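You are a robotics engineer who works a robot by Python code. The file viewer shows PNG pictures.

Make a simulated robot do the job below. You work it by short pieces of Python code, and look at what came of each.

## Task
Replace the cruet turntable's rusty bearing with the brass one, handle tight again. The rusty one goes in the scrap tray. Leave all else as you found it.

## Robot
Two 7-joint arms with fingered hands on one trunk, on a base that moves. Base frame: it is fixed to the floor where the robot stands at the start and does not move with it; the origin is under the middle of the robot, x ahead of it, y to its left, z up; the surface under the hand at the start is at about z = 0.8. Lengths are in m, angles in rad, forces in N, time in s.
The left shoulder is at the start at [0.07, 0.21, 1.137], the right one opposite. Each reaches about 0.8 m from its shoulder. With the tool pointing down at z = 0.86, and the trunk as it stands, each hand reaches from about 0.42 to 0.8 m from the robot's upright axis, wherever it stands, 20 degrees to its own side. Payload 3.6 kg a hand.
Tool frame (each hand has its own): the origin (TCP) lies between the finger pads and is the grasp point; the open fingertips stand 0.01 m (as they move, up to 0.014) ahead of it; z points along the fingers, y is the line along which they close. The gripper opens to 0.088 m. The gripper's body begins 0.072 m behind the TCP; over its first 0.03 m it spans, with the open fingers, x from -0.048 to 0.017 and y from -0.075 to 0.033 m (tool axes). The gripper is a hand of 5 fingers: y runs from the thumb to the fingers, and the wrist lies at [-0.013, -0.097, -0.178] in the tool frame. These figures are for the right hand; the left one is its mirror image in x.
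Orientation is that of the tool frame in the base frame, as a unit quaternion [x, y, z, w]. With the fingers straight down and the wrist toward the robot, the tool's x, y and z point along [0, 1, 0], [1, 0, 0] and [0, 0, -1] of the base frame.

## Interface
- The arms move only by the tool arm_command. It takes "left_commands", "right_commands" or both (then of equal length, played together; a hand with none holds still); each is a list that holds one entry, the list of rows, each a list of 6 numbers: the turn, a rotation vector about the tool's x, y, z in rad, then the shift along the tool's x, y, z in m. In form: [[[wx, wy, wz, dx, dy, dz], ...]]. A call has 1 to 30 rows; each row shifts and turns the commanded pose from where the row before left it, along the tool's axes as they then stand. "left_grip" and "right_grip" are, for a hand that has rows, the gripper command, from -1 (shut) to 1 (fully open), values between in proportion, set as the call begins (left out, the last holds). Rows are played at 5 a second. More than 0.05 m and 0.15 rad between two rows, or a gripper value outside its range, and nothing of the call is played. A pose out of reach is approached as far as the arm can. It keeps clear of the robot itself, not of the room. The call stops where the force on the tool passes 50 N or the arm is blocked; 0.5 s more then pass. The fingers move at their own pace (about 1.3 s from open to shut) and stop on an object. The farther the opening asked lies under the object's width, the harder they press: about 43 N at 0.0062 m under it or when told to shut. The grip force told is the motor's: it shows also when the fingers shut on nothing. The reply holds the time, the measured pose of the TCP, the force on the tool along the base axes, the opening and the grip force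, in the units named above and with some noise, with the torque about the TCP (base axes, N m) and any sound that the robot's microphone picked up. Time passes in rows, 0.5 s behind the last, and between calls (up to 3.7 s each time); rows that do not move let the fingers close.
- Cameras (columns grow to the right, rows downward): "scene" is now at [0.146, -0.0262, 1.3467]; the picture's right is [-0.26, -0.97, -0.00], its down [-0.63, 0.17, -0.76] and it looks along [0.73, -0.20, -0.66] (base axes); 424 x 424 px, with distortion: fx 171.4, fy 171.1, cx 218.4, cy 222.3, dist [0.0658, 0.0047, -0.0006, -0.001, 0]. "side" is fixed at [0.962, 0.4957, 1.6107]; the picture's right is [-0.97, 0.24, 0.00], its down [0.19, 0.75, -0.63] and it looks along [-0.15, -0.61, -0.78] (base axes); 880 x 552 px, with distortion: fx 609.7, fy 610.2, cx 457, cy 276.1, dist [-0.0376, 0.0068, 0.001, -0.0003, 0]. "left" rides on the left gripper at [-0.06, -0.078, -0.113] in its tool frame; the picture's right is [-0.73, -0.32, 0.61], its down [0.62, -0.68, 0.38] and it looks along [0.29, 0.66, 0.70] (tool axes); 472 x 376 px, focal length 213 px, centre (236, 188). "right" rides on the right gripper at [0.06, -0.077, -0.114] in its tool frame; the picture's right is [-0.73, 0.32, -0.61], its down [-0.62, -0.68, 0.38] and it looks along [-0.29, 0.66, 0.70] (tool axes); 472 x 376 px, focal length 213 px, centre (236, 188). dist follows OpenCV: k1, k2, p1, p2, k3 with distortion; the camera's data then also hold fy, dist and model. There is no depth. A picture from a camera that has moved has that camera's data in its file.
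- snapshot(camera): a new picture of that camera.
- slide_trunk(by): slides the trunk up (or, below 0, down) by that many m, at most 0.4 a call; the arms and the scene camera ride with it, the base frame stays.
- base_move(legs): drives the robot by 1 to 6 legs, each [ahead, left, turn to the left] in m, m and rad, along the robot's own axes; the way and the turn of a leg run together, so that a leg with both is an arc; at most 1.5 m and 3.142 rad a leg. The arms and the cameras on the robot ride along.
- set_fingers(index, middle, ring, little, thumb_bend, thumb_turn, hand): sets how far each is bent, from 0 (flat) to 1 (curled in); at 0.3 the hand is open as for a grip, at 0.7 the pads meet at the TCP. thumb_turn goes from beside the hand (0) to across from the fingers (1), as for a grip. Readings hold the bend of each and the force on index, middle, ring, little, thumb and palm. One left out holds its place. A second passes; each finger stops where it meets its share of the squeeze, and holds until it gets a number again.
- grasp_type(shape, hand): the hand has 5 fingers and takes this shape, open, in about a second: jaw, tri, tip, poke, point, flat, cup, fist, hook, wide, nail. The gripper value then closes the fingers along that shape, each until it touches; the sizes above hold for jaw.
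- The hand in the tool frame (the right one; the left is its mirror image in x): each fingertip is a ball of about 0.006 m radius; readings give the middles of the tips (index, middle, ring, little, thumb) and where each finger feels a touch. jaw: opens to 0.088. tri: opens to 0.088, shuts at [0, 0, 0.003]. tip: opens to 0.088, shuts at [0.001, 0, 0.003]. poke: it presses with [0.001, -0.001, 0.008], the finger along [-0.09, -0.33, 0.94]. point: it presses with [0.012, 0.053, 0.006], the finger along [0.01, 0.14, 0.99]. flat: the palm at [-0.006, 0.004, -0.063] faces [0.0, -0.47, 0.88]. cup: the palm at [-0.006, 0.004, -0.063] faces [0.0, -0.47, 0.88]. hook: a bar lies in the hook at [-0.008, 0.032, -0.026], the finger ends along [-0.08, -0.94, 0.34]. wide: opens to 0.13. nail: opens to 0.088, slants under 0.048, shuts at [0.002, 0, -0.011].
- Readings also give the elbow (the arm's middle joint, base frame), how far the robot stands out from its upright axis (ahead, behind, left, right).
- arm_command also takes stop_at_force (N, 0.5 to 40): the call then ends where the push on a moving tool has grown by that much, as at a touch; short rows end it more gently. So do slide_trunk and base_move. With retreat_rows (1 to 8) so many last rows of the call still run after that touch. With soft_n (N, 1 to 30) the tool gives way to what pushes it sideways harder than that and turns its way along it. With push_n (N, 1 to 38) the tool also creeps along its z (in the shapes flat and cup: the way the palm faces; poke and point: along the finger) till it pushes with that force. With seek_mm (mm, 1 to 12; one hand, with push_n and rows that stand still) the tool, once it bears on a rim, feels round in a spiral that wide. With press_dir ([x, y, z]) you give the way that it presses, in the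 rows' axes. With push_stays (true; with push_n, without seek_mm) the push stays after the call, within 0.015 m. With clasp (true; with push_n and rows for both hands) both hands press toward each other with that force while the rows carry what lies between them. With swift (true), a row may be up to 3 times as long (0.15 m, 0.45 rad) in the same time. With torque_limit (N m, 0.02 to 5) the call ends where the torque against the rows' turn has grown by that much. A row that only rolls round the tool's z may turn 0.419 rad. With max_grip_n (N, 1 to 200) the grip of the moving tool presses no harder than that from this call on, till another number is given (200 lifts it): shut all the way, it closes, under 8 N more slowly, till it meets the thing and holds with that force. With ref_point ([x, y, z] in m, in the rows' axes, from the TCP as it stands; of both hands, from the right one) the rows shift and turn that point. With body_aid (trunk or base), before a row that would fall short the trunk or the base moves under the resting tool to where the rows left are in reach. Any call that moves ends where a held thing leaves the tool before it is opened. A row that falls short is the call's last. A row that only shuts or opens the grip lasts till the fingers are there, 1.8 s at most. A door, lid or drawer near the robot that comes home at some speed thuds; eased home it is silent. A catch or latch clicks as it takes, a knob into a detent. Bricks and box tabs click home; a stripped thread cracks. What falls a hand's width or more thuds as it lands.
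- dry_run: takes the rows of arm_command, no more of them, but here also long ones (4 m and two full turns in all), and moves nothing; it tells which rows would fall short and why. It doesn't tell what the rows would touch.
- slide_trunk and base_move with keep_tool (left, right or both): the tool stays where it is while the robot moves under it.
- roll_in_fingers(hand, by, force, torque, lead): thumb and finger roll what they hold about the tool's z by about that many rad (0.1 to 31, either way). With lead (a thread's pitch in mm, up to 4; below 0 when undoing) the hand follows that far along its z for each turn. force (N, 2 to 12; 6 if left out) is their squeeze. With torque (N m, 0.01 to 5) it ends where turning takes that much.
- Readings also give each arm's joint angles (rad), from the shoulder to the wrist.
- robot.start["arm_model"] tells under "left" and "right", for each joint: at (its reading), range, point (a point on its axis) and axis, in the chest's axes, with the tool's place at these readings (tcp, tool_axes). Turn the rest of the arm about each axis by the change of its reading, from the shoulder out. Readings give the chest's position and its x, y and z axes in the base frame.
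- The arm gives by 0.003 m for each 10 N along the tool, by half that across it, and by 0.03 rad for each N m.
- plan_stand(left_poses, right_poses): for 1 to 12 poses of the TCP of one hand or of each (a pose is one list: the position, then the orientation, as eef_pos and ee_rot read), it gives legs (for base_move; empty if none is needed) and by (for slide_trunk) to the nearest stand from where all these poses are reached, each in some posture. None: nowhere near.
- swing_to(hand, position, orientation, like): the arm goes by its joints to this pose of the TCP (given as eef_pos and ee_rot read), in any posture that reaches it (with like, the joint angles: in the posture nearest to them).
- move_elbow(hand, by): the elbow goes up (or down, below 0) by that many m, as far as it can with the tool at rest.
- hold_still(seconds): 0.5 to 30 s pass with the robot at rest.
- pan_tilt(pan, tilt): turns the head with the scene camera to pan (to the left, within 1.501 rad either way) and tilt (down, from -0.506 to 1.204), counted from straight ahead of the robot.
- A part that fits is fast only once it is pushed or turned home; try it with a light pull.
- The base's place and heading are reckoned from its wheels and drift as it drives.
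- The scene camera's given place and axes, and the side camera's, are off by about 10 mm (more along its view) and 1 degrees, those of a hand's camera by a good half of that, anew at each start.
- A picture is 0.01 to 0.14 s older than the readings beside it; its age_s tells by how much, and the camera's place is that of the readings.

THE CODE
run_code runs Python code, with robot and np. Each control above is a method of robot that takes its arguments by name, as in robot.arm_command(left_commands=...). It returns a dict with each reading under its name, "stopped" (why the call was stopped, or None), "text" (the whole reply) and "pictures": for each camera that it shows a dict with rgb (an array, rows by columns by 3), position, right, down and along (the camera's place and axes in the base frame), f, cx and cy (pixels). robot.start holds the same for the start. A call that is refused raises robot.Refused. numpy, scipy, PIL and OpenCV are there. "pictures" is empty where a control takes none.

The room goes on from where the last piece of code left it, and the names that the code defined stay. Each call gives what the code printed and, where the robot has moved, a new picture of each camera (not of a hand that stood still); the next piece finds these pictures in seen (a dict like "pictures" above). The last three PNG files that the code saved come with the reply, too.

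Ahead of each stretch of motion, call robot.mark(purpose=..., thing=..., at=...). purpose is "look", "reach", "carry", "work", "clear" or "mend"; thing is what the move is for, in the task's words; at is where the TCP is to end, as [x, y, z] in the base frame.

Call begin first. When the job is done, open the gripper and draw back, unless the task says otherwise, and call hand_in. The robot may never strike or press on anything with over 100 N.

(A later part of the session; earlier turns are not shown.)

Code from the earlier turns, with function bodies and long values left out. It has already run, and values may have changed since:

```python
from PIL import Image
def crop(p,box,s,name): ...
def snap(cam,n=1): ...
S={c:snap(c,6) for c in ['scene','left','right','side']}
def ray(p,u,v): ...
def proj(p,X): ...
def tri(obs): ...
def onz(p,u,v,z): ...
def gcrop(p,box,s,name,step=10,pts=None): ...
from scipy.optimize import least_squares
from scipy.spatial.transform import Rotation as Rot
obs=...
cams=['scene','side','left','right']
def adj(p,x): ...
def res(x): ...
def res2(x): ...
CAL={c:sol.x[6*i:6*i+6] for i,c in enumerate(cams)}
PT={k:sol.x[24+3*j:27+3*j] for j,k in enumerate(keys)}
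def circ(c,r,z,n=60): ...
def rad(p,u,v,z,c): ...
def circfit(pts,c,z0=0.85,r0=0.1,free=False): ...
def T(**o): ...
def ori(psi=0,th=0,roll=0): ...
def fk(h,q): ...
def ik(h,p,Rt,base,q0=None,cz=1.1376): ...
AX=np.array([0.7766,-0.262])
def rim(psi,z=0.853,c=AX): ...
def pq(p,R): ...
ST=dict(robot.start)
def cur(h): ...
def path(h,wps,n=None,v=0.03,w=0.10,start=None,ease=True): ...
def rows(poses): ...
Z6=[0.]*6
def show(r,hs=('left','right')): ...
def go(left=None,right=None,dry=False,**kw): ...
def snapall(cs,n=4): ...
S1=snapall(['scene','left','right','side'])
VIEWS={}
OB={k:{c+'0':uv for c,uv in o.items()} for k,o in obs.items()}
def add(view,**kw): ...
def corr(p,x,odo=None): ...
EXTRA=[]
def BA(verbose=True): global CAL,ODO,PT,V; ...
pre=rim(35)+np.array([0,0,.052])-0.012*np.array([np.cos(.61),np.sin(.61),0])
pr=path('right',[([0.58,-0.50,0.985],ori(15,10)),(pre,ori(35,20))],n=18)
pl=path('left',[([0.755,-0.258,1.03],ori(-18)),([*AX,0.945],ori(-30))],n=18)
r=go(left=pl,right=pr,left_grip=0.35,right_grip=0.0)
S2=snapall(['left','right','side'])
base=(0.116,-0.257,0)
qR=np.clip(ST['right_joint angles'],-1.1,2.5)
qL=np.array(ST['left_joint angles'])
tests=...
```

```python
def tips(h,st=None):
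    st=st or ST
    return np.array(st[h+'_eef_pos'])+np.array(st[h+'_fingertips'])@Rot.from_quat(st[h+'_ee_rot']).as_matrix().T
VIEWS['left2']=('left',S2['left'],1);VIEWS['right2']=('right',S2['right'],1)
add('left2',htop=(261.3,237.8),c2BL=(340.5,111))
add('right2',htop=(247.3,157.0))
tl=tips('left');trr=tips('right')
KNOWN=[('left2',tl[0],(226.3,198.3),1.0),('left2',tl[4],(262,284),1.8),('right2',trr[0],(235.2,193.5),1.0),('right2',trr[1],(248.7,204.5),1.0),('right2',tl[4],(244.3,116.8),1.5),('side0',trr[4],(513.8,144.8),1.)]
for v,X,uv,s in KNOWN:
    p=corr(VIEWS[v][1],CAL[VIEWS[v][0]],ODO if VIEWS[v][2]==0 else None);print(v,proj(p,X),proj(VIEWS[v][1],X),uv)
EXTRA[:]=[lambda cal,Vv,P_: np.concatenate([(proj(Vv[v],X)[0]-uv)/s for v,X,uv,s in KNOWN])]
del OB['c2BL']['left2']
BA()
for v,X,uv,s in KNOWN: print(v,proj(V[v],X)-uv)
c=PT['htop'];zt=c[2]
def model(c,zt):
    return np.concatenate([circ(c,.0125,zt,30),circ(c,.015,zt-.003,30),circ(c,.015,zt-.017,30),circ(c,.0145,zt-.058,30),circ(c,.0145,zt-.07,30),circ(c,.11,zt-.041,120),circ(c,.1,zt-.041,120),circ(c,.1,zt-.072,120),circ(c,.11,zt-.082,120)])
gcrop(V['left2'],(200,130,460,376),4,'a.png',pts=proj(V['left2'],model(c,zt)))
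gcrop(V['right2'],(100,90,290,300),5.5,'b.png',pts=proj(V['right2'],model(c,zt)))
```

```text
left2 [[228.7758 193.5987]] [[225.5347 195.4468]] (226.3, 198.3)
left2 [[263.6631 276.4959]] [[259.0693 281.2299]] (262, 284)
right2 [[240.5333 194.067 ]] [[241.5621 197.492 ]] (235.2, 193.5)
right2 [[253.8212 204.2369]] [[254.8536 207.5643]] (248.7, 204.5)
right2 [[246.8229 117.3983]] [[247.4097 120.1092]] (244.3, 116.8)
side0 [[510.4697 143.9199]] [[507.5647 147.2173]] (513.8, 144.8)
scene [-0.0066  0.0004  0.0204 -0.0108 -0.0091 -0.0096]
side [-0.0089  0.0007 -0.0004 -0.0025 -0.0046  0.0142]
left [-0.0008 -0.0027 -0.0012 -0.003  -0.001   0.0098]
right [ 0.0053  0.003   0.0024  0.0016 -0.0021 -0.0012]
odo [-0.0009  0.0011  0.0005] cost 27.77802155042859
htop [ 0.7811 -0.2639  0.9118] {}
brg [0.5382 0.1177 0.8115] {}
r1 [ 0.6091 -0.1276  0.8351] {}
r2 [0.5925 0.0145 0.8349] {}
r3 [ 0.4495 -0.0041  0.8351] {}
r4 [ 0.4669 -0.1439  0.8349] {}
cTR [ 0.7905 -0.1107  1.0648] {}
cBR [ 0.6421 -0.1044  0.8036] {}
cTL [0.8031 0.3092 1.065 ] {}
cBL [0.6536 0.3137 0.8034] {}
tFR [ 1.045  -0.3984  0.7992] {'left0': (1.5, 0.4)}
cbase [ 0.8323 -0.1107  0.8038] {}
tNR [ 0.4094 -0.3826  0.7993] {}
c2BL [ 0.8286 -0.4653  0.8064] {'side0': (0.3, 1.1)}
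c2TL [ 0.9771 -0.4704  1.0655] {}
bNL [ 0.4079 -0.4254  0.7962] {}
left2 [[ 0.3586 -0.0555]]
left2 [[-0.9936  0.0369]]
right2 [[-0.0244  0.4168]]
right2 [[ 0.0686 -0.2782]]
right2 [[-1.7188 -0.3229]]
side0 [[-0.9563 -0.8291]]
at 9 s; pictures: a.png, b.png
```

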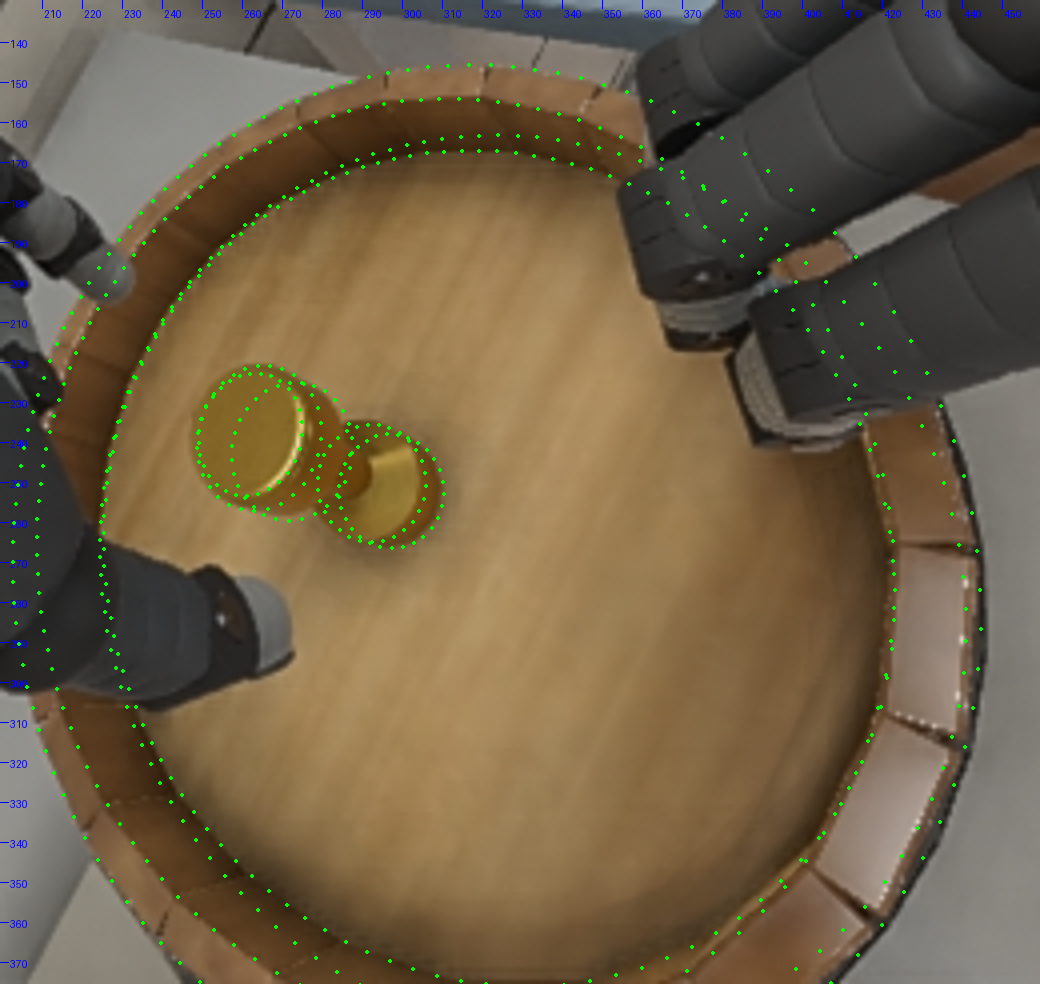

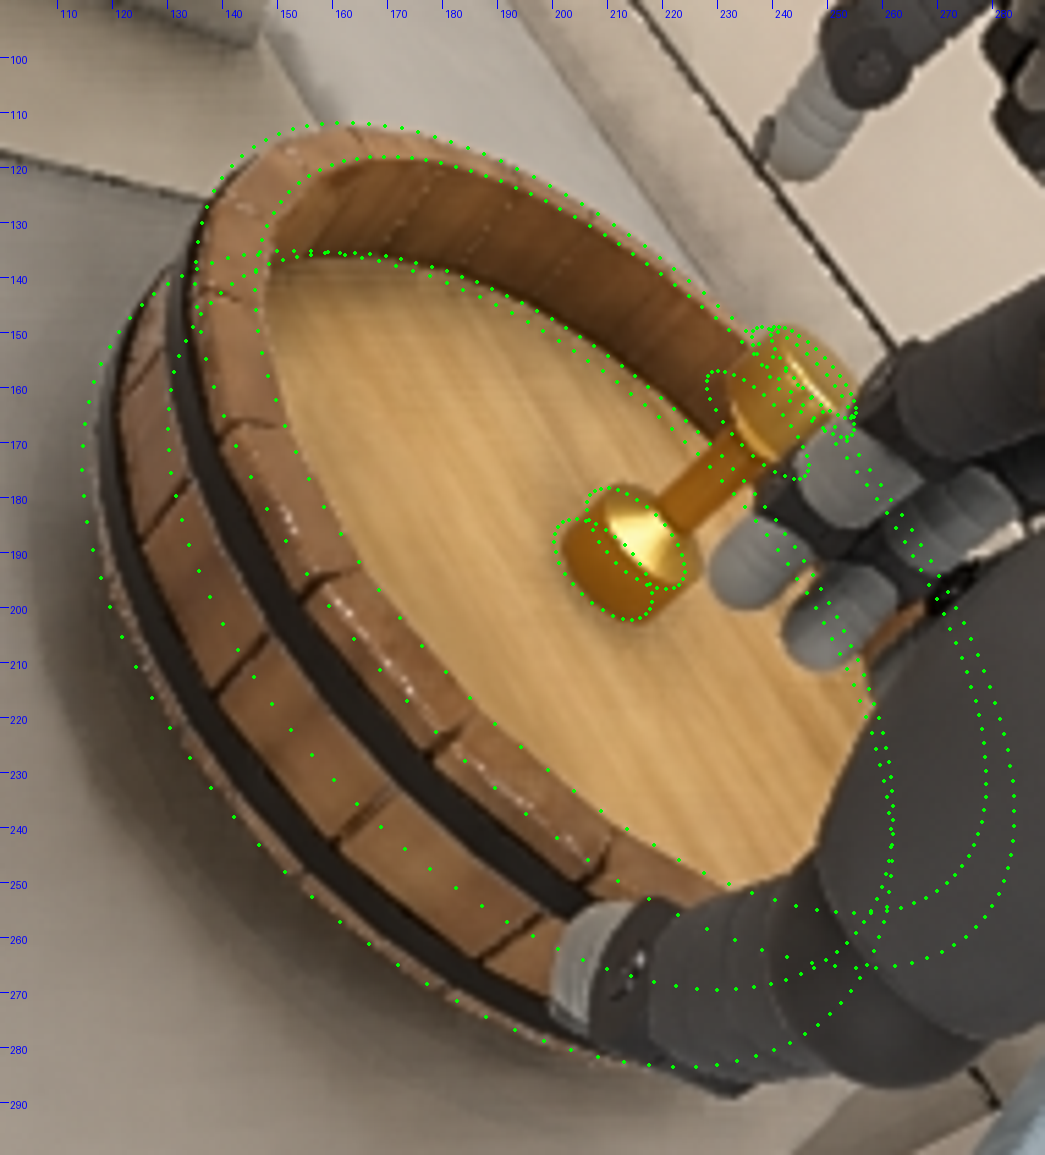

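```python
AX=PT['htop'][:2].copy()
def rim(psi,z=0.853,c=None,r=0.1045):
    c=AX if c is None else c
    return np.r_[c-r*np.array([np.cos(np.radians(psi)),np.sin(np.radians(psi))]),z]
for dz in [-0.10,-0.14,-0.18]:
  for psi in [15,25,35,45]:
    for th in [15,22]:
        q,e,mg,pts=ik('right',rim(psi,.851),ori(psi,th),base,q0=qR,cz=1.138+dz);print(dz,psi,th,np.round(q,2),round(e,4),round(mg,2),'elbow',np.round(pts[3],2))
q,e,mg,pts=ik('right',*cur('right'),base,q0=qR,cz=1.139);print(q,e)
```

```text
-0.1 15 15 [-1.15  2.57  0.97  2.02  0.67 -0.85  1.67] 0.0272 0.0 elbow [ 0.44 -0.61  1.13]
-0.1 15 22 [-1.15  2.57  0.92  2.07  0.45 -0.89  1.85] 0.0267 0.0 elbow [ 0.44 -0.61  1.13]
-0.1 25 15 [-1.15  2.57  0.92  1.94  0.67 -0.64  1.54] 0.0052 0.0 elbow [ 0.44 -0.61  1.13]
-0.1 25 22 [-1.15  2.57  0.86  1.99  0.36 -0.68  1.82] 0.0027 0.0 elbow [ 0.44 -0.61  1.13]
-0.1 35 15 [-1.13  2.54  0.85  1.85  0.76 -0.38  1.32] 0.0 0.02 elbow [ 0.43 -0.62  1.14]
-0.1 35 22 [-1.14  2.51  0.82  1.91  0.29 -0.4   1.74] 0.0 0.01 elbow [ 0.43 -0.63  1.13]
-0.1 45 15 [-1.13  2.52  0.8   1.73  1.42 -0.17  0.53] 0.0 0.03 elbow [ 0.43 -0.63  1.13]
-0.1 45 22 [-1.15  2.48  0.79  1.78  0.26 -0.1   1.63] 0.0 0.0 elbow [ 0.43 -0.64  1.12]
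-0.14 15 15 [-1.15  2.57  1.09  1.99  0.8  -0.91  1.55] 0.0139 0.0 elbow [ 0.44 -0.61  1.1 ]
-0.14 15 22 [-1.15  2.57  1.04  2.05  0.58 -0.94  1.73] 0.0117 0.0 elbow [ 0.44 -0.61  1.1 ]
-0.14 25 15 [-1.08  2.57  0.95  1.93  0.84 -0.65  1.43] 0.0 0.0 elbow [ 0.43 -0.61  1.11]
-0.14 25 22 [-1.08  2.54  0.91  2.    0.53 -0.67  1.68] 0.0 0.02 elbow [ 0.43 -0.62  1.11]
-0.14 35 15 [-1.05  2.52  0.89  1.86  1.01 -0.41  1.11] 0.0 0.05 elbow [ 0.42 -0.63  1.11]
-0.14 35 22 [-1.06  2.48  0.84  1.92  0.53 -0.38  1.53] 0.0 0.08 elbow [ 0.42 -0.64  1.11]
-0.14 45 15 [-1.07  2.49  0.86  1.74  1.68 -0.25  0.3 ] 0.0 0.07 elbow [ 0.42 -0.63  1.11]
-0.14 45 22 [-1.05  2.47  0.79  1.79  0.96 -0.09  0.99] 0.0 0.1 elbow [ 0.42 -0.64  1.11]
-0.18 15 15 [-1.15  2.57  1.21  1.96  0.92 -0.99  1.43] 0.0049 0.0 elbow [ 0.44 -0.61  1.06]
-0.18 15 22 [-1.15  2.57  1.16  2.03  0.71 -1.    1.6 ] 0.0007 0.0 elbow [ 0.44 -0.61  1.06]
-0.18 25 15 [-1.    2.55  0.99  1.92  1.01 -0.67  1.3 ] 0.0 0.01 elbow [ 0.42 -0.62  1.09]
-0.18 25 22 [-1.01  2.52  0.95  2.    0.7  -0.66  1.55] 0.0 0.04 elbow [ 0.42 -0.62  1.09]
-0.18 35 15 [-0.99  2.5   0.93  1.85  1.24 -0.45  0.92] 0.0 0.06 elbow [ 0.41 -0.63  1.09]
-0.18 35 22 [-0.98  2.47  0.88  1.92  0.81 -0.38  1.31] 0.0 0.1 elbow [ 0.41 -0.64  1.09]
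-0.18 45 15 [-1.01  2.47  0.92  1.73  1.82 -0.35  0.18] 0.0 0.09 elbow [ 0.41 -0.64  1.08]
-0.18 45 22 [-0.85  2.57  0.62  1.79  0.56  0.01  1.55] 0.0 0.0 elbow [ 0.4  -0.62  1.12]
[-1.1519  2.5656  0.6829  1.9249  0.0105 -0.4309  2.0414] 0.002144916423430642
at 9 s; pictures: none, as the robot has not moved
```

```python
robot.mark(purpose="reach",thing="the turntable's handle (left hand) and its tray's rim (right hand)",at=[0.7811,-0.2639,0.9055])
show(robot.slide_trunk(by=-0.14,keep_tool='both'))
print(ST['right_joint angles'],ST['left_joint angles'],ST['chest position'])
RG=rim(38,.8515,r=.1055);RR=ori(38,20)
pr=path('right',[(rim(38,.885,r=.110),RR),(RG,RR)],n=8)
pl=path('left',[([*AX,0.928],ori(-30)),([*AX,0.9055],ori(-30))],n=8)
r=go(left=pl,right=pr,dry=True)
if 'short' not in r['text']:
    r=go(left=pl,right=pr,left_grip=0.1)
    print(ST['right_joint angles'],tips('right'),tips('left'))
```

```text
t 11.3 stopped: None
  left [0.7764, -0.2631, 0.9467] psi,th,roll [-29.8  -0.    0. ] F [0.0, 0.4, 1.0] T [0.03, -0.02, 0.0] open 0.0619 grip 0.1 [0.0, 0.0, 0.1, 0.0, 0.0, 0.0]
  right [0.6812, -0.3269, 0.9051] psi,th,roll [34.9 20.2  0. ] F [-1.0, 0.0, 0.2] T [0.01, 0.02, -0.02] open 0.0444 grip 0.0 [0.1, 0.0, 0.1, 0.1, 0.0, 0.1]
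[-0.768, 2.557, 0.684, 1.981, 0.771, -0.295, 1.506] [1.861, 0.22, -1.649, 1.056, 1.607, -1.082, 0.36] [0.1217, -0.2565, 0.9966]
every row is in reach
left fingertips at the last pose, as now bent (base frame): [[0.811, -0.281, 0.901], [0.782, -0.255, 0.944], [0.786, -0.242, 0.951], [0.79, -0.234, 0.957], [0.75, -0.245, 0.902]]
right fingertips at the last pose, as now bent (base frame): [[0.715, -0.308, 0.857], [0.724, -0.32, 0.858], [0.732, -0.331, 0.862], [0.738, -0.342, 0.871], [0.677, -0.345, 0.839]]
t 13.9 stopped: None
  left [0.7812, -0.263, 0.9062] psi,th,roll [-29.8   0.1  -0.1] F [-1.0, 0.1, 0.7] T [0.0, 0.0, 0.01] open 0.0477 grip 0.1 [0.0, 0.0, 0.0, 0.1, 0.0, 0.0]
  right [0.6975, -0.33, 0.8511] psi,th,roll [38.  19.9 -0. ] F [0.4, -0.3, -0.4] T [0.0, 0.0, 0.0] open 0.0444 grip 0.0 [0.0, 0.0, 0.0, 0.0, 0.0, 0.0]
  * left joints allow a turn about the tool's z of [0.698, -1.222]
  * right joints allow a turn about the tool's z of [0.698, -0.175]
[-1.0, 2.492, 0.796, 1.899, 0.695, -0.29, 1.377] [[ 0.7169 -0.3094  0.8571]
 [ 0.7247 -0.3206  0.8583]
 [ 0.7332 -0.3312  0.8604]
 [ 0.7392 -0.3424  0.8704]
 [ 0.6779 -0.3456  0.8383]] [[ 0.8069 -0.2774  0.903 ]
 [ 0.7819 -0.255   0.9465]
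 [ 0.7862 -0.2416  0.9525]
 [ 0.7903 -0.2327  0.9587]
 [ 0.7544 -0.2483  0.9038]]
at 14 s; pictures: scene, right, left, side
```

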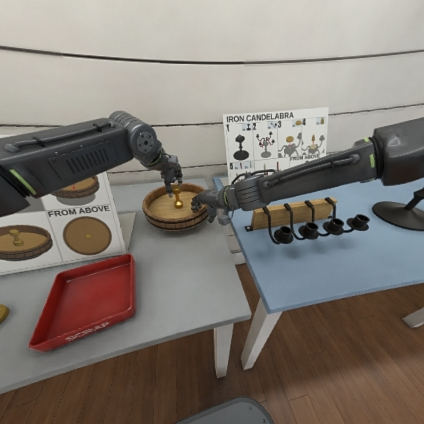

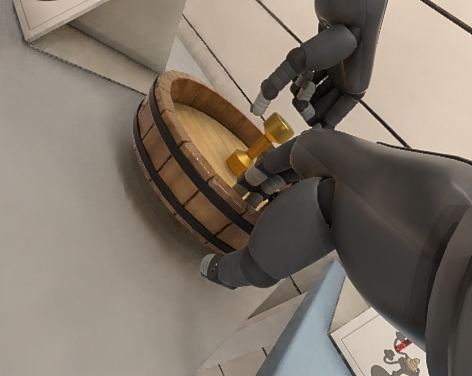

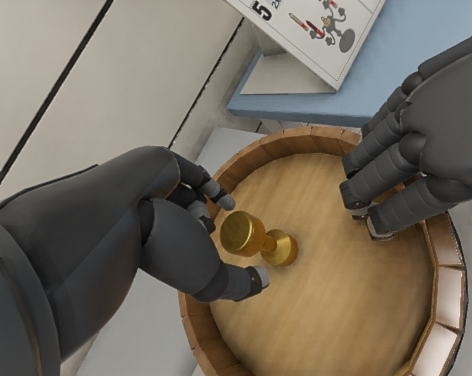

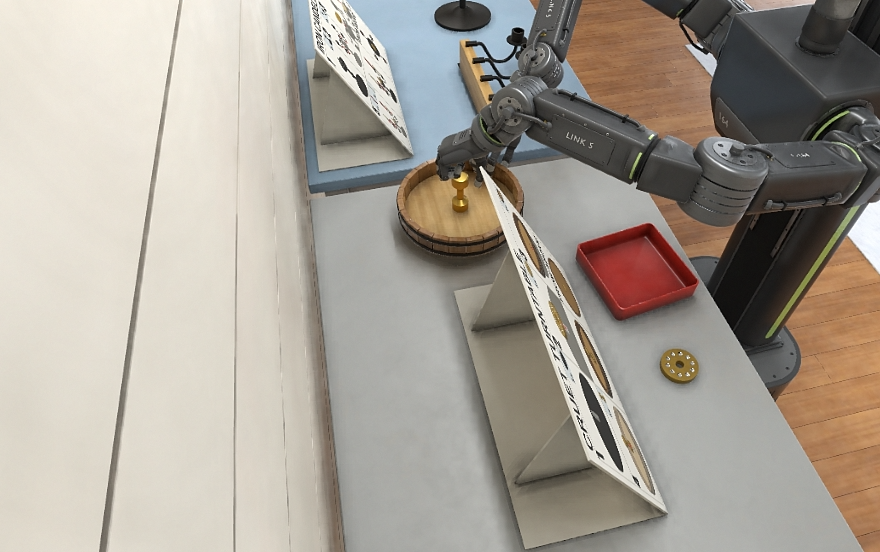

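```python
def cal(p,c): return corr(p,CAL[c])
S3=snapall(['left','right'])
L3=cal(S3['left'],'left');R3=cal(S3['right'],'right')
gcrop(L3,(190,170,320,310),8,'a.png',pts=np.r_[proj(L3,model(c,zt)[:150]),proj(L3,tips('left'))])
gcrop(R3,(200,70,330,210),8,'b.png',pts=np.r_[proj(R3,model(c,zt)[:150]),proj(R3,tips('left'))])
```

```text
at 14 s; pictures: a.png, b.png
```

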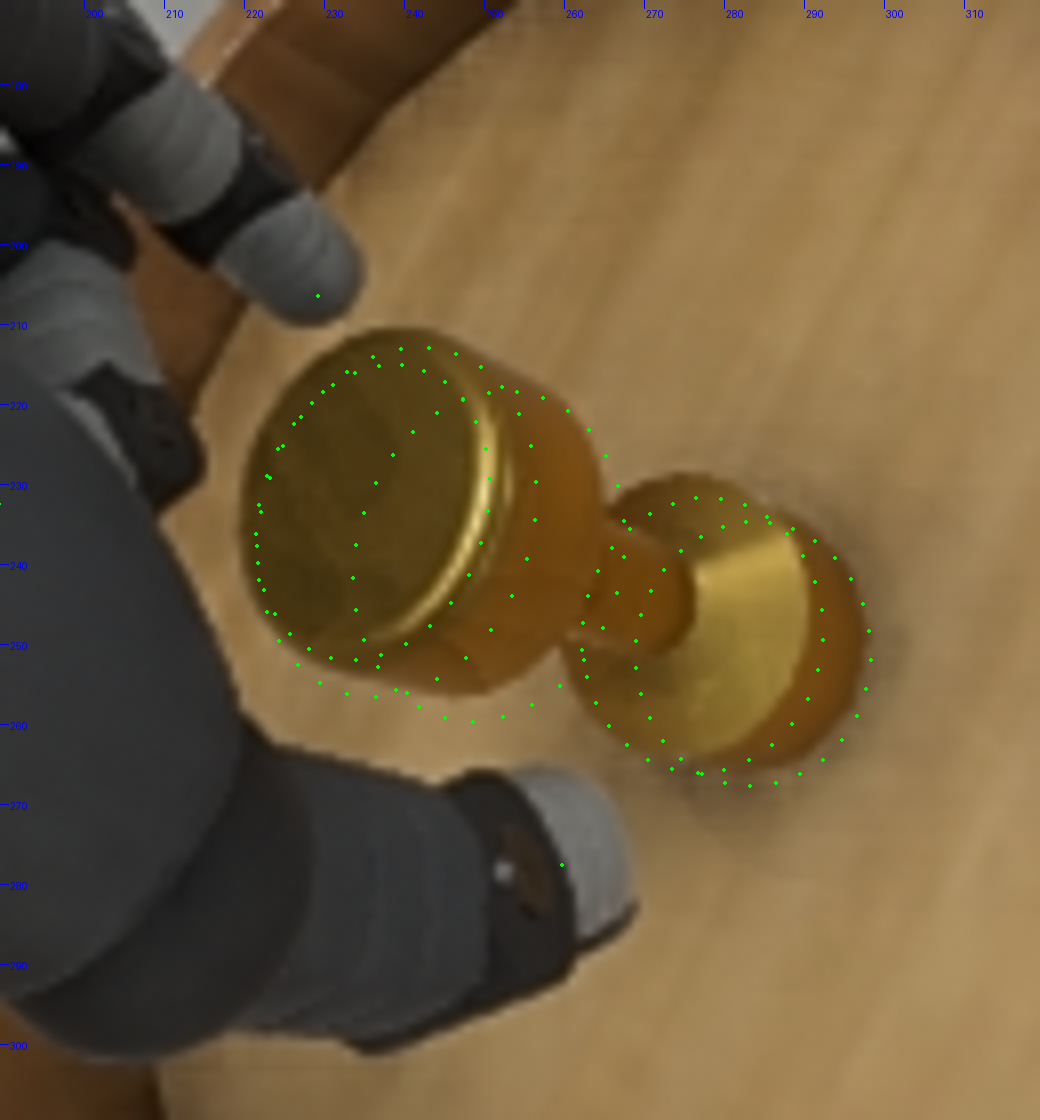

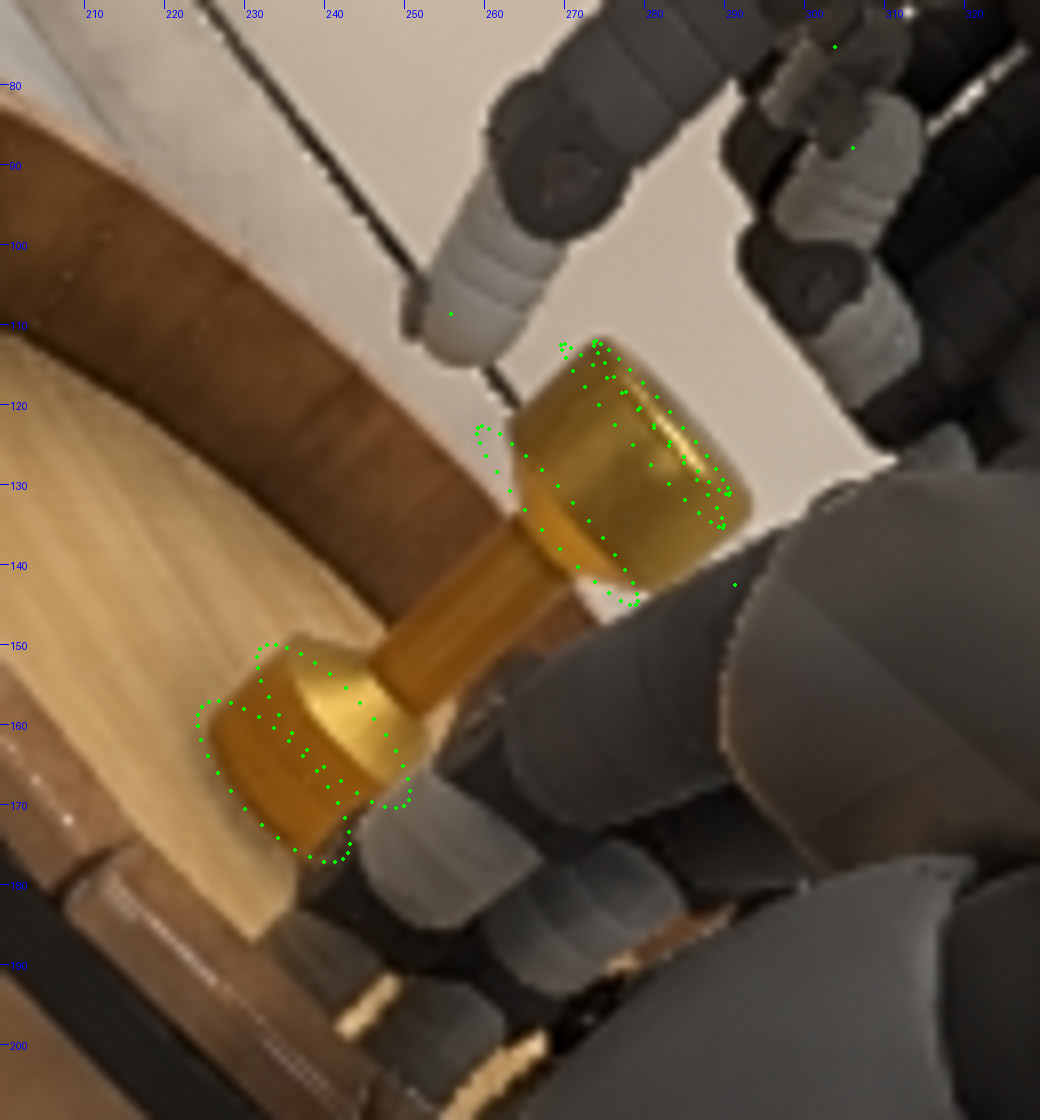

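```python
def camtool(p,h):
    st=p['state'];R=Rot.from_quat(st[h+'_ee_rot']).as_matrix();t=np.array(st[h+'_eef_pos'])
    M=np.stack([p['right'],p['down'],p['along']],1)
    return R.T@(p['position']-t),R.T@M
for h in ['left','right']:
    for SS in [S1,S2,S3]:
        a,M=camtool(SS[h],h);print(h,a,M.T.ravel())
for i in range(4):
    r=robot.snapshot(camera='left');print(r['pictures']['left']['position'],r['pictures']['left']['along'],r.get('left_eef_pos'),r.get('time_s'))
print(r['text'])
```

```text
left [-0.0603 -0.0769 -0.1124] [-0.7276 -0.3207  0.6065  0.6215 -0.6821  0.3852  0.2901  0.6572  0.6957]
left [-0.0603 -0.0766 -0.1133] [-0.7246 -0.3238  0.6083  0.6248 -0.681   0.3819  0.2906  0.6569  0.6957]
left [-0.0611 -0.0753 -0.1149] [-0.724  -0.3245  0.6087  0.6262 -0.6793  0.3828  0.2892  0.6583  0.6949]
right [ 0.0601 -0.0771 -0.1118] [-0.7248  0.322  -0.6091 -0.6242 -0.6809  0.3829 -0.2915  0.6578  0.6945]
right [ 0.0604 -0.0774 -0.1116] [-0.7261  0.3201 -0.6085 -0.6229 -0.6811  0.385  -0.2912  0.6586  0.6939]
right [ 0.0594 -0.0768 -0.1136] [-0.7262  0.323  -0.607  -0.6239 -0.6807  0.3839 -0.2891  0.6575  0.6957]
[ 0.6854 -0.2783  1.021 ] [ 0.7156 -0.0779 -0.694 ] None None
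[ 0.6854 -0.2783  1.021 ] [ 0.7156 -0.0779 -0.694 ] None None
[ 0.6854 -0.2783  1.021 ] [ 0.7156 -0.0779 -0.694 ] None None
[ 0.6854 -0.2783  1.021 ] [ 0.7156 -0.0779 -0.694 ] None None
taken
at 14 s; pictures: none, as the robot has not moved
```

```python
def nominal(h):
    s=-1 if h=='left' else 1
    M=np.array([[-0.7257,s*0.3225,-s*0.6078],[-s*0.624,-0.681,0.3835],[-s*0.2903,0.6576,0.6952]])
    return dict(position=np.array([s*0.0602,-0.0769,-0.1130]),right=M[0],down=M[1],along=M[2],f=213.3,cx=236.,cy=188.)
CT={h:corr(nominal(h),CAL[h]) for h in['left','right']}
for SS,uv in [(S2,[(226.3,198.3),(262,284)]),(S3,[(228.3,203.7),(258,275)])]:
    ft=np.array(SS['left']['state']['left_fingertips']);print(proj(CT['left'],ft[[0,4]]),uv)
for uv,z in [((235.6,230.8),-.006),((235.6,230.8),-.004)]:
    print(onz(CT['left'],*uv,z))
# knob top rim (r=.0125 flat..., outer r=.0148): fit centre & height in the tool frame from the outline
def outline_fit(cam,pts,r,z=None,x0=(0,0,0)):
    def f(x):
        zz=x[2] if z is None else z
        return [np.linalg.norm(onz(cam,u,v,zz)[:2]-x[:2])-r for u,v in pts]
    s=least_squares(f,x0);return s.x,np.round(s.fun*1000,2)
print('knob lower edge',outline_fit(CT['left'],[(264.7,233),(262.5,245),(258,251.5),(248,256.2),(261,221.5),(255,217.5)],.0148,x0=(0,0,.01)))
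print('knob upper edge',outline_fit(CT['left'],[(239.5,210.4),(228,215),(219.5,233),(222,247),(230,252.8),(253.5,229),(248,246)],.0148))
print('foot upper edge',outline_fit(CT['left'],[(275.5,228.5),(290.6,245),(276,264),(261,254),(266,232.5),(286,258)],.0145,x0=(0,0,.05)))
```

```text
[[226.7337 197.9066]
 [260.964  283.6393]] [(226.3, 198.3), (262, 284)]
[[227.9065 203.3084]
 [257.9538 273.8141]] [(228.3, 203.7), (258, 275)]
[-0.0019 -0.0017 -0.006 ]
[-0.0008 -0.0004 -0.004 ]
knob lower edge (array([0.0015, 0.002 , 0.0151]), array([-0.23,  0.07,  0.15, -0.1 ,  0.11, -0.01]))
knob upper edge (array([-0.0005, -0.0003, -0.0037]), array([-0.12,  0.22, -0.1 ,  0.08, -0.23, -0.2 ,  0.34]))
foot upper edge (array([-0.002 , -0.0018,  0.0469]), array([ 0.06,  0.  ,  0.14, -0.05, -0.03, -0.12]))
at 14 s; pictures: none, as the robot has not moved
```

```python
robot.mark(purpose="work",thing="steady the turntable by its rim and unscrew the handle",at=[0.7811,-0.2639,0.908])
r=go(right=[Z6],right_grip=-1,max_grip_n=12)
print(tips('right'))
r=show(robot.roll_in_fingers(hand='left',by=-6.3,force=10,torque=0.8,lead=-2))
print(r['text'])
```

```text
t 15.9 stopped: None
  right [0.6976, -0.3303, 0.8506] psi,th,roll [38.  19.8 -0.1] F [3.0, 0.2, 0.0] T [-0.11, 0.08, 0.0] open 0.0056 grip 12.0 [9.1, 3.2, 1.6, 0.0, 10.9, 0.0]
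  * left_mean force [-0.08, 0.01, 0.2]
  * right_mean force [1.18, 0.76, -0.03]
  * right_touch [[0.0057, 0.0042, 0.003], [-0.0099, 0.0059, 0.0015], [-0.0243, 0.0087, -0.0011], None, [-0.0001, -0.0071, 0.0038]]
  * right joints allow a turn about the tool's z of [0.698, -0.175]
[[ 0.7008 -0.3205  0.8493]
 [ 0.7111 -0.3322  0.8511]
 [ 0.7209 -0.3419  0.8546]
 [ 0.7329 -0.3481  0.8675]
 [ 0.6901 -0.3351  0.8456]]
t 93.2 stopped: None
  left [0.7721, -0.2602, 0.909] psi,th,roll [24.3  0.5  0.3] F [-0.5, -0.4, -0.1] T [0.01, 0.02, 0.02] open 0.0559 grip 0.0 [0.1, 0.0, 0.1, 0.0, 0.1, 0.0]
  right [0.6963, -0.3289, 0.8507] psi,th,roll [38.7 18.4  0. ] F [0.4, 1.0, 0.1] T [-0.01, 0.08, 0.03] open 0.0055 grip 12.6 [8.2, 2.2, 1.3, 1.0, 11.0, 0.0]
  * left_mean force [-0.34, 1.13, -0.06]
  * right_mean force [0.74, 0.93, 0.21]
  * right_touch [[0.0056, 0.0036, 0.0024], [-0.0097, 0.0038, 0.0011], [-0.0248, 0.0067, -0.0009], [-0.0377, 0.0153, -0.0129], [-0.0001, -0.0067, 0.0036]]
  * fingers rolled -6.109
  * strokes 6
time_s: 93.2
left_eef_pos: [0.7721, -0.2602, 0.909]
left_ee_rot: [0.542, 0.84, 0.005, 0.0]
left_contact_force: [-0.5, -0.4, -0.1]
left_mean force: [-0.34, 1.13, -0.06]
left_torque: [0.01, 0.02, 0.02]
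left_opening: 0.0559
left_finger_force: 0.0
left_shape: tip
left_bend: [0.45, 0.93, 0.95, 0.96, 0.43, 1.0]
left_finger forces: [0.1, 0.0, 0.1, 0.0, 0.1, 0.0]
left_fingertips: [[-0.0006, 0.0337, 0.0029], [0.0073, -0.0033, -0.0403], [0.0215, -0.0056, -0.0466], [0.0303, -0.0061, -0.052], [-0.0003, -0.0332, 0.0031]]
left_joint angles: [1.899, 0.021, -1.843, 1.023, 1.333, -1.417, 1.435]
left_elbow: [0.4793, -0.0655, 1.089]
right_eef_pos: [0.6963, -0.3289, 0.8507]
right_ee_rot: [0.427, 0.89, 0.144, 0.069]
right_contact_force: [0.4, 1.0, 0.1]
right_mean force: [0.74, 0.93, 0.21]
right_torque: [-0.01, 0.08, 0.03]
right_opening: 0.0055
right_finger_force: 12.6
right_shape: jaw
right_bend: [0.68, 0.68, 0.66, 0.61, 0.66, 1.0]
right_finger forces: [8.2, 2.2, 1.3, 1.0, 11.0, 0.0]
right_fingertips: [[0.0049, 0.0068, 0.004], [-0.01, 0.0083, 0.0027], [-0.0231, 0.0102, -0.0005], [-0.0358, 0.0184, -0.0102], [-0.0004, -0.0115, 0.0021]]
right_touch: [[0.0056, 0.0036, 0.0024], [-0.0097, 0.0038, 0.0011], [-0.0248, 0.0067, -0.0009], [-0.0377, 0.0153, -0.0129], [-0.0001, -0.0067, 0.0036]]
right_joint angles: [-0.969, 2.534, 0.75, 1.883, 0.744, -0.255, 1.367]
right_elbow: [0.416, -0.6248, 1.1272]
trunk travel left (down, up): [-0.533, 0.407]
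robot x, y, heading: [0.1135, -0.2561, -0.001]
stands out: [0.701, 0.267, 0.27, 0.446]
chest position: [0.1203, -0.2567, 0.9968]
chest axes: [[1.0, -0.0001, -0.0037], [0.0001, 1.0, 0.0005], [0.0037, -0.0005, 1.0]]
head pan, tilt: [-0.262, 0.712]
fingers rolled: -6.109
strokes: 6
at 93 s; pictures: scene, right, left, side
```

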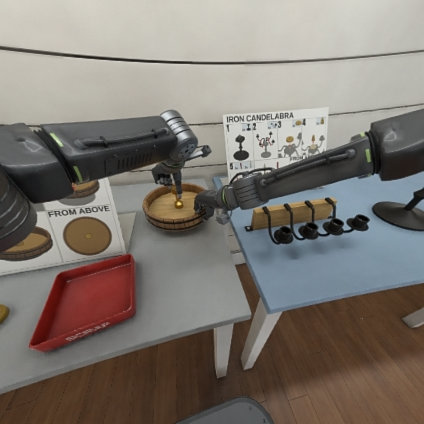

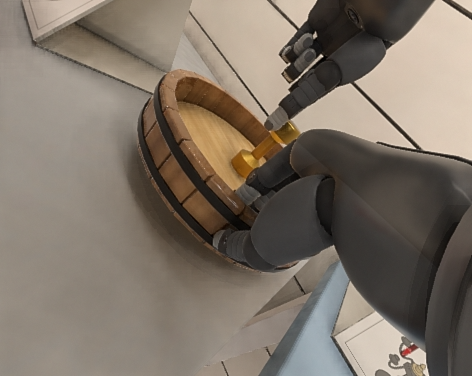

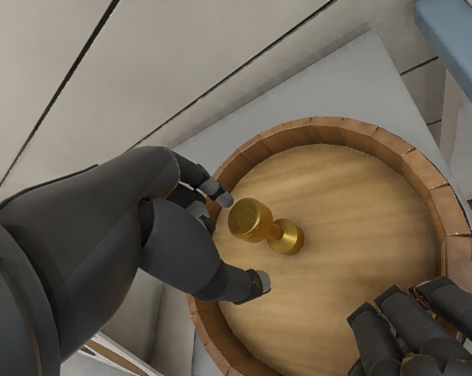

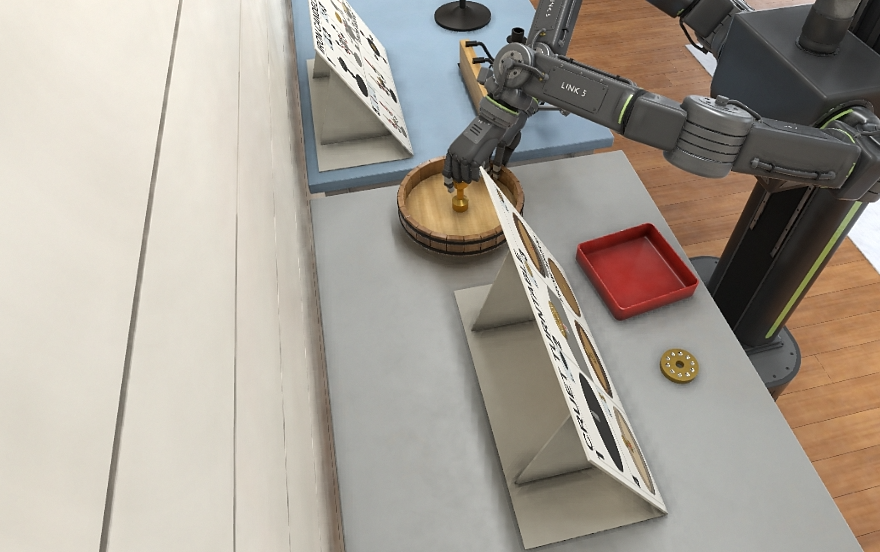

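```python
S4=snapall(['left','right','side'])
def wcam(h,st=None):
    st=st or ST;R=Rot.from_quat(st[h+'_ee_rot']).as_matrix();t=np.array(st[h+'_eef_pos']);q=dict(CT[h])
    q['position']=t+R@CT[h]['position']
    for a in['right','down','along']: q[a]=R@CT[h][a]
    return q
L4=cal(S4['left'],'left');R4=cal(S4['right'],'right')
gcrop(L4,(190,170,320,310),8,'a.png',pts=np.r_[proj(L4,model(c,zt)[:150]),proj(L4,tips('left'))])
gcrop(R4,(130,60,330,260),5,'b.png',pts=np.r_[proj(R4,model(c,zt)),proj(R4,tips('left'))])
a=gcrop(S['side'],(390,145,535,270),4,None);b=gcrop(S4['side'],(390,145,535,270),4,None)
im=Image.new('RGB',(a.width*2,a.height));im.paste(a,(0,0));im.paste(b,(a.width,0));im.save('c.png')
```

```text
at 93 s; pictures: a.png, b.png, c.png
```

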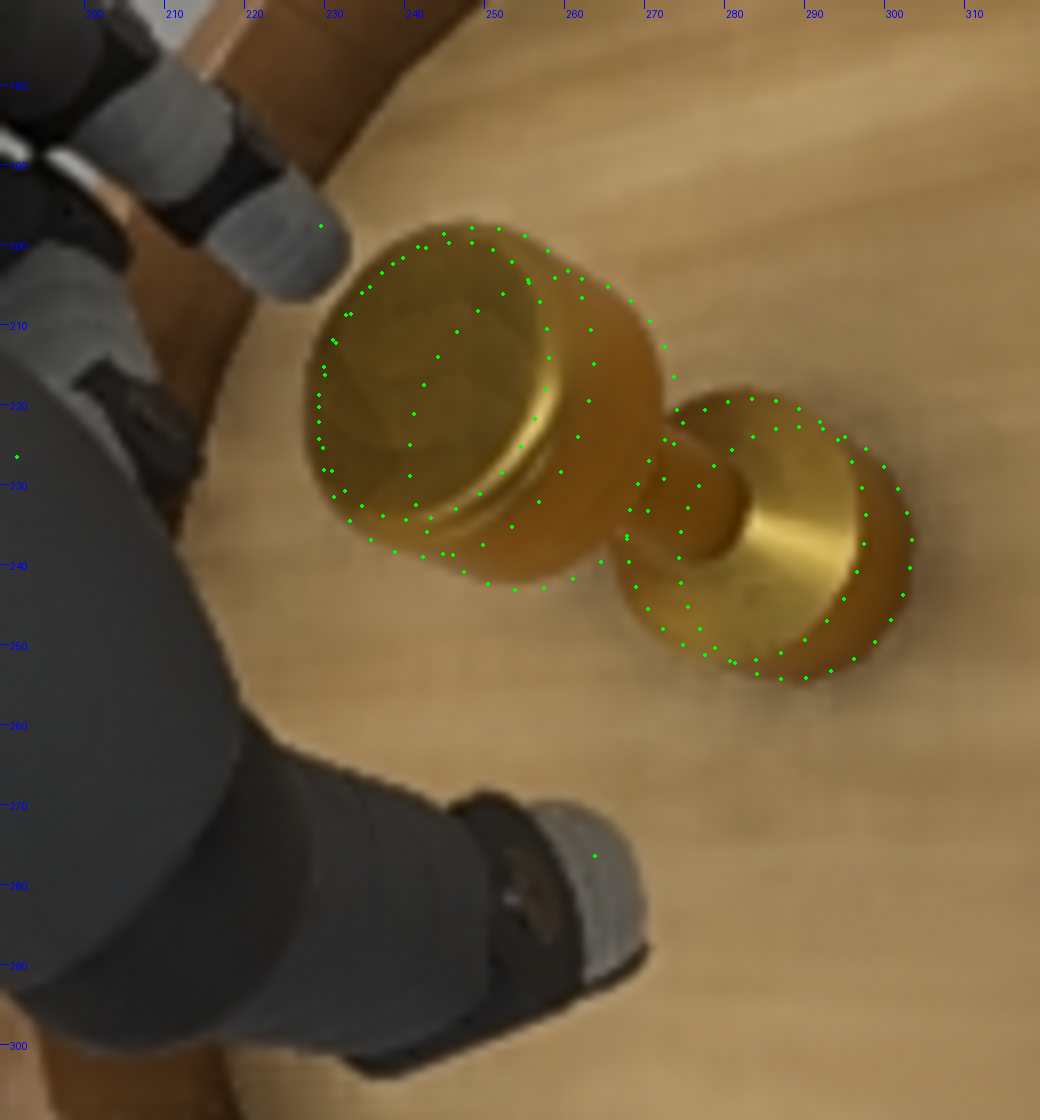

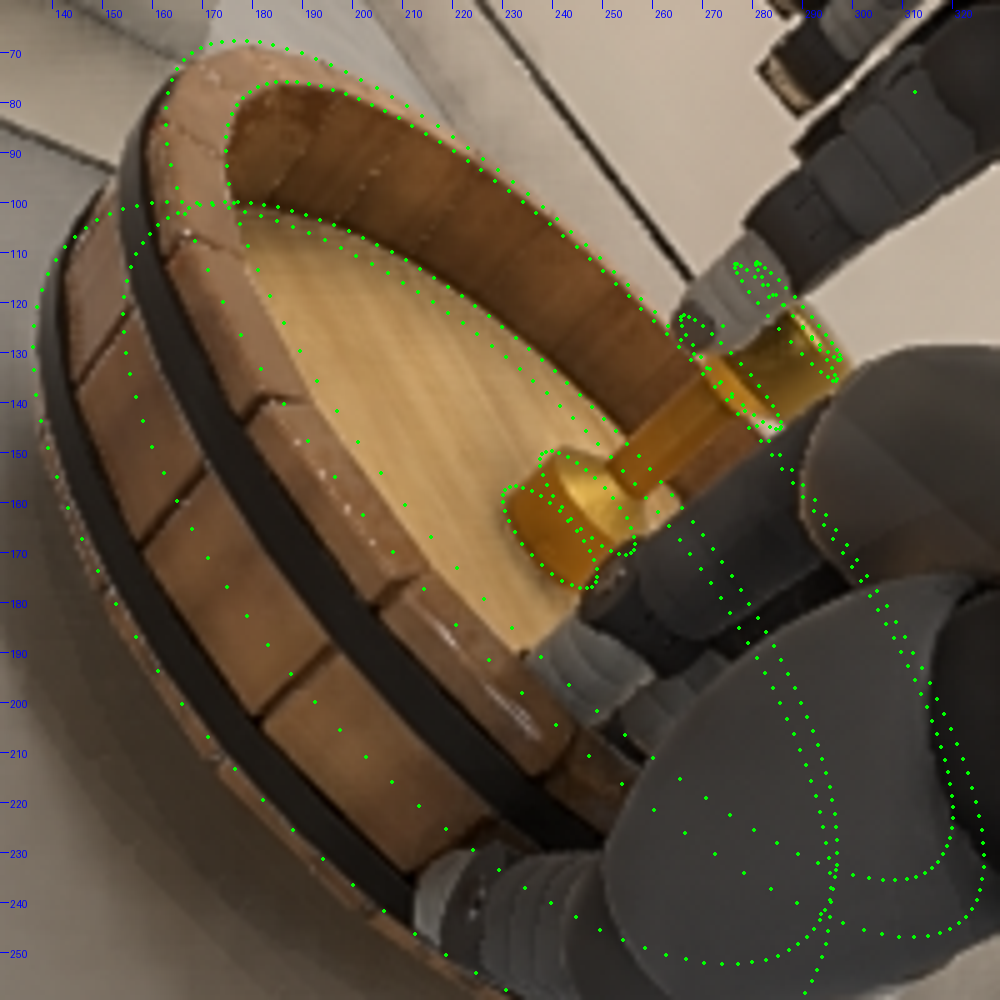

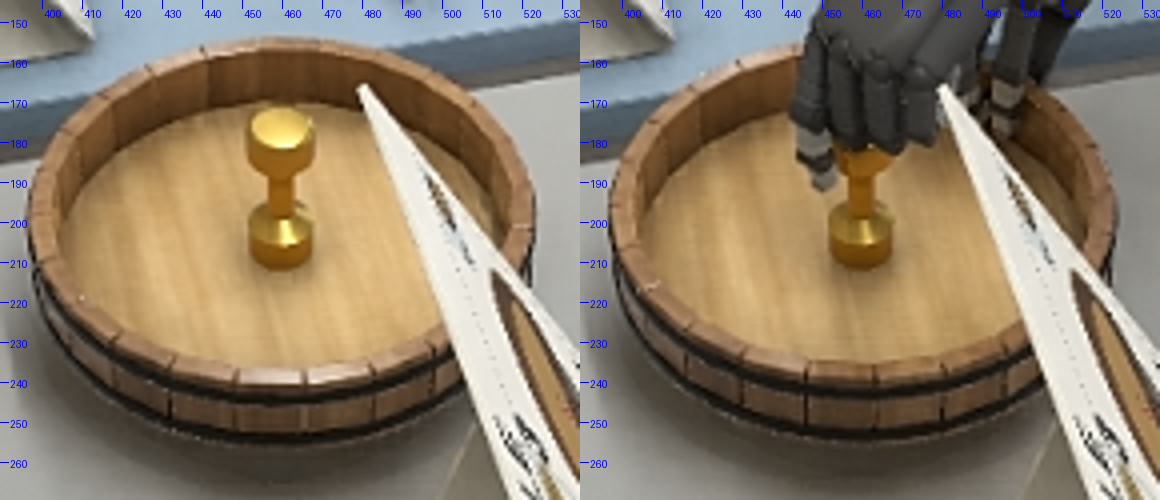

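```python
A=snap('side',12)['rgb'].astype(float);B=(S['side']['rgb'].astype(float)+S1['side']['rgb']+S2['side']['rgb'])/3
for y in range(184,218): print(y,np.round(B[y,458:462].mean(0)),np.round(A[y,458:462].mean(0)))
a=gcrop(B,(440,165,480,220),14,None,step=5);b=gcrop(A,(440,165,480,220),14,None,step=5)
im=Image.new('RGB',(a.width*2,a.height));im.paste(a,(0,0));im.paste(b,(a.width,0));im.save('c.png')
print('knob lower edge',outline_fit(CT['left'],[(272.3,219),(270,231),(265.5,237.5),(254,242.2),(268.5,208),(263,204)],.0148,x0=(0,0,.01)))
print('knob upper edge',outline_fit(CT['left'],[(248,197),(236,202),(227.5,219),(230,231.5),(238,238),(261,216),(256,232)],.0148))
print('foot upper edge',outline_fit(CT['left'],[(283,217.8),(296.8,234),(282,252.2),(267,243),(273,221.5),(292,246.5)],.0145,x0=(0,0,.05)))
```

```text
184 [144.  95.  26.] [115.  74.  20.]
185 [144.  94.  25.] [126.  80.  19.]
186 [145.  94.  24.] [131.  83.  19.]
187 [146.  94.  24.] [136.  87.  22.]
188 [146.  94.  25.] [137.  88.  24.]
189 [140.  89.  21.] [119.  72.   9.]
190 [124.  74.   7.] [114.  68.   6.]
191 [129.  78.  12.] [120.  73.  10.]
192 [138.  86.  18.] [132.  83.  18.]
193 [143.  90.  20.] [134.  84.  18.]
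194 [141.  88.  18.] [132.  82.  16.]
195 [140.  87.  17.] [130.  80.  15.]
196 [138.  86.  17.] [130.  81.  16.]
197 [139.  88.  19.] [130.  82.  18.]
198 [131.  83.  15.] [121.  76.  14.]
199 [111.  68.   3.] [105.  65.   3.]
200 [198. 166.  87.] [153. 118.  52.]
201 [204. 177.  91.] [162. 129.  59.]
202 [205. 180.  90.] [168. 134.  61.]
203 [204. 179.  87.] [168. 134.  58.]
204 [207. 181.  90.] [169. 134.  59.]
205 [216. 188. 102.] [179. 142.  69.]
206 [161. 120.  43.] [126.  86.  20.]
207 [122.  76.   8.] [112.  70.  10.]
208 [122.  76.  12.] [108.  66.  10.]
209 [116.  72.  12.] [102.  62.   8.]
210 [109.  67.  10.] [96. 59.  8.]
211 [101.  62.  10.] [87. 53.  7.]
212 [110.  76.  31.] [97. 68. 29.]
213 [146. 115.  73.] [124.  96.  60.]
214 [150. 120.  78.] [130. 102.  66.]
215 [160. 130.  86.] [138. 110.  71.]
216 [160. 130.  84.] [138. 110.  69.]
217 [165. 134.  86.] [144. 114.  72.]
knob lower edge (array([-0.0094,  0.0064,  0.0131]), array([-0.27,  0.08,  0.28, -0.19, -0.04,  0.12]))
knob upper edge (array([-0.0094,  0.006 , -0.0015]), array([ 0.05,  0.2 , -0.02, -0.28, -0.11, -0.68,  0.76]))
foot upper edge (array([-0.0109,  0.0039,  0.0487]), array([ 0.21, -0.03,  0.09,  0.05, -0.21, -0.12]))
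at 93 s; pictures: c.png
```

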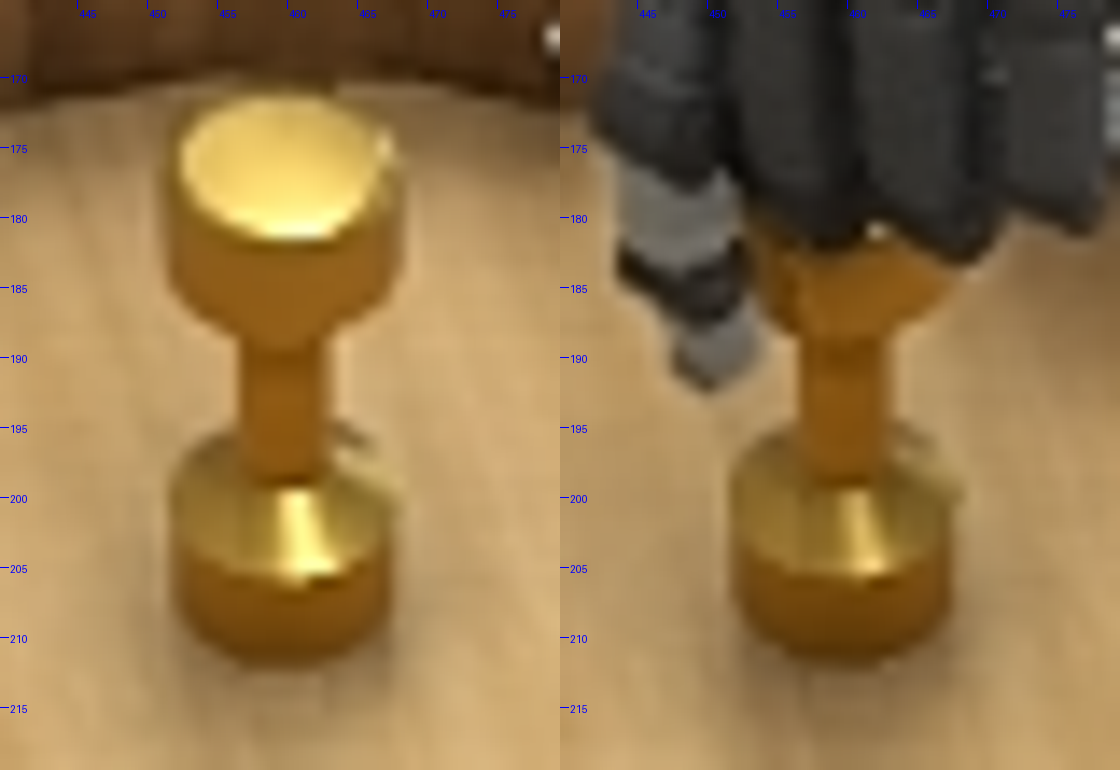

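```python
p,R=cur('left')
print(p+R@np.array([-0.0094,0.006,0]), S3['left']['state']['left_eef_pos']+Rot.from_quat(S3['left']['state']['left_ee_rot']).as_matrix()@np.array([-0.0005,-0.0003,0]))
pl=path('left',[([0.7805,-0.2635,0.907],ori(5)),([0.781,-0.2638,0.9065],ori(-50))],w=.13)
print(len(pl));go(left=pl,dry=True)
print(pl[-1][0]+np.array(ST['left_fingertips'])@pl[-1][1].T)
```

```text
[ 0.7814 -0.2663  0.909 ] [ 0.7807 -0.2633  0.9062]
14
every row is in reach
left fingertips at the last pose, as now bent (base frame): [[0.802, -0.288, 0.903], [0.784, -0.256, 0.946], [0.793, -0.244, 0.953], [0.799, -0.238, 0.958], [0.759, -0.237, 0.903]]
[[ 0.8022 -0.29    0.9036]
 [ 0.7845 -0.2566  0.9468]
 [ 0.7939 -0.2457  0.9531]
 [ 0.8003 -0.2397  0.9585]
 [ 0.7594 -0.2386  0.9034]]
at 93 s; pictures: scene, side
```

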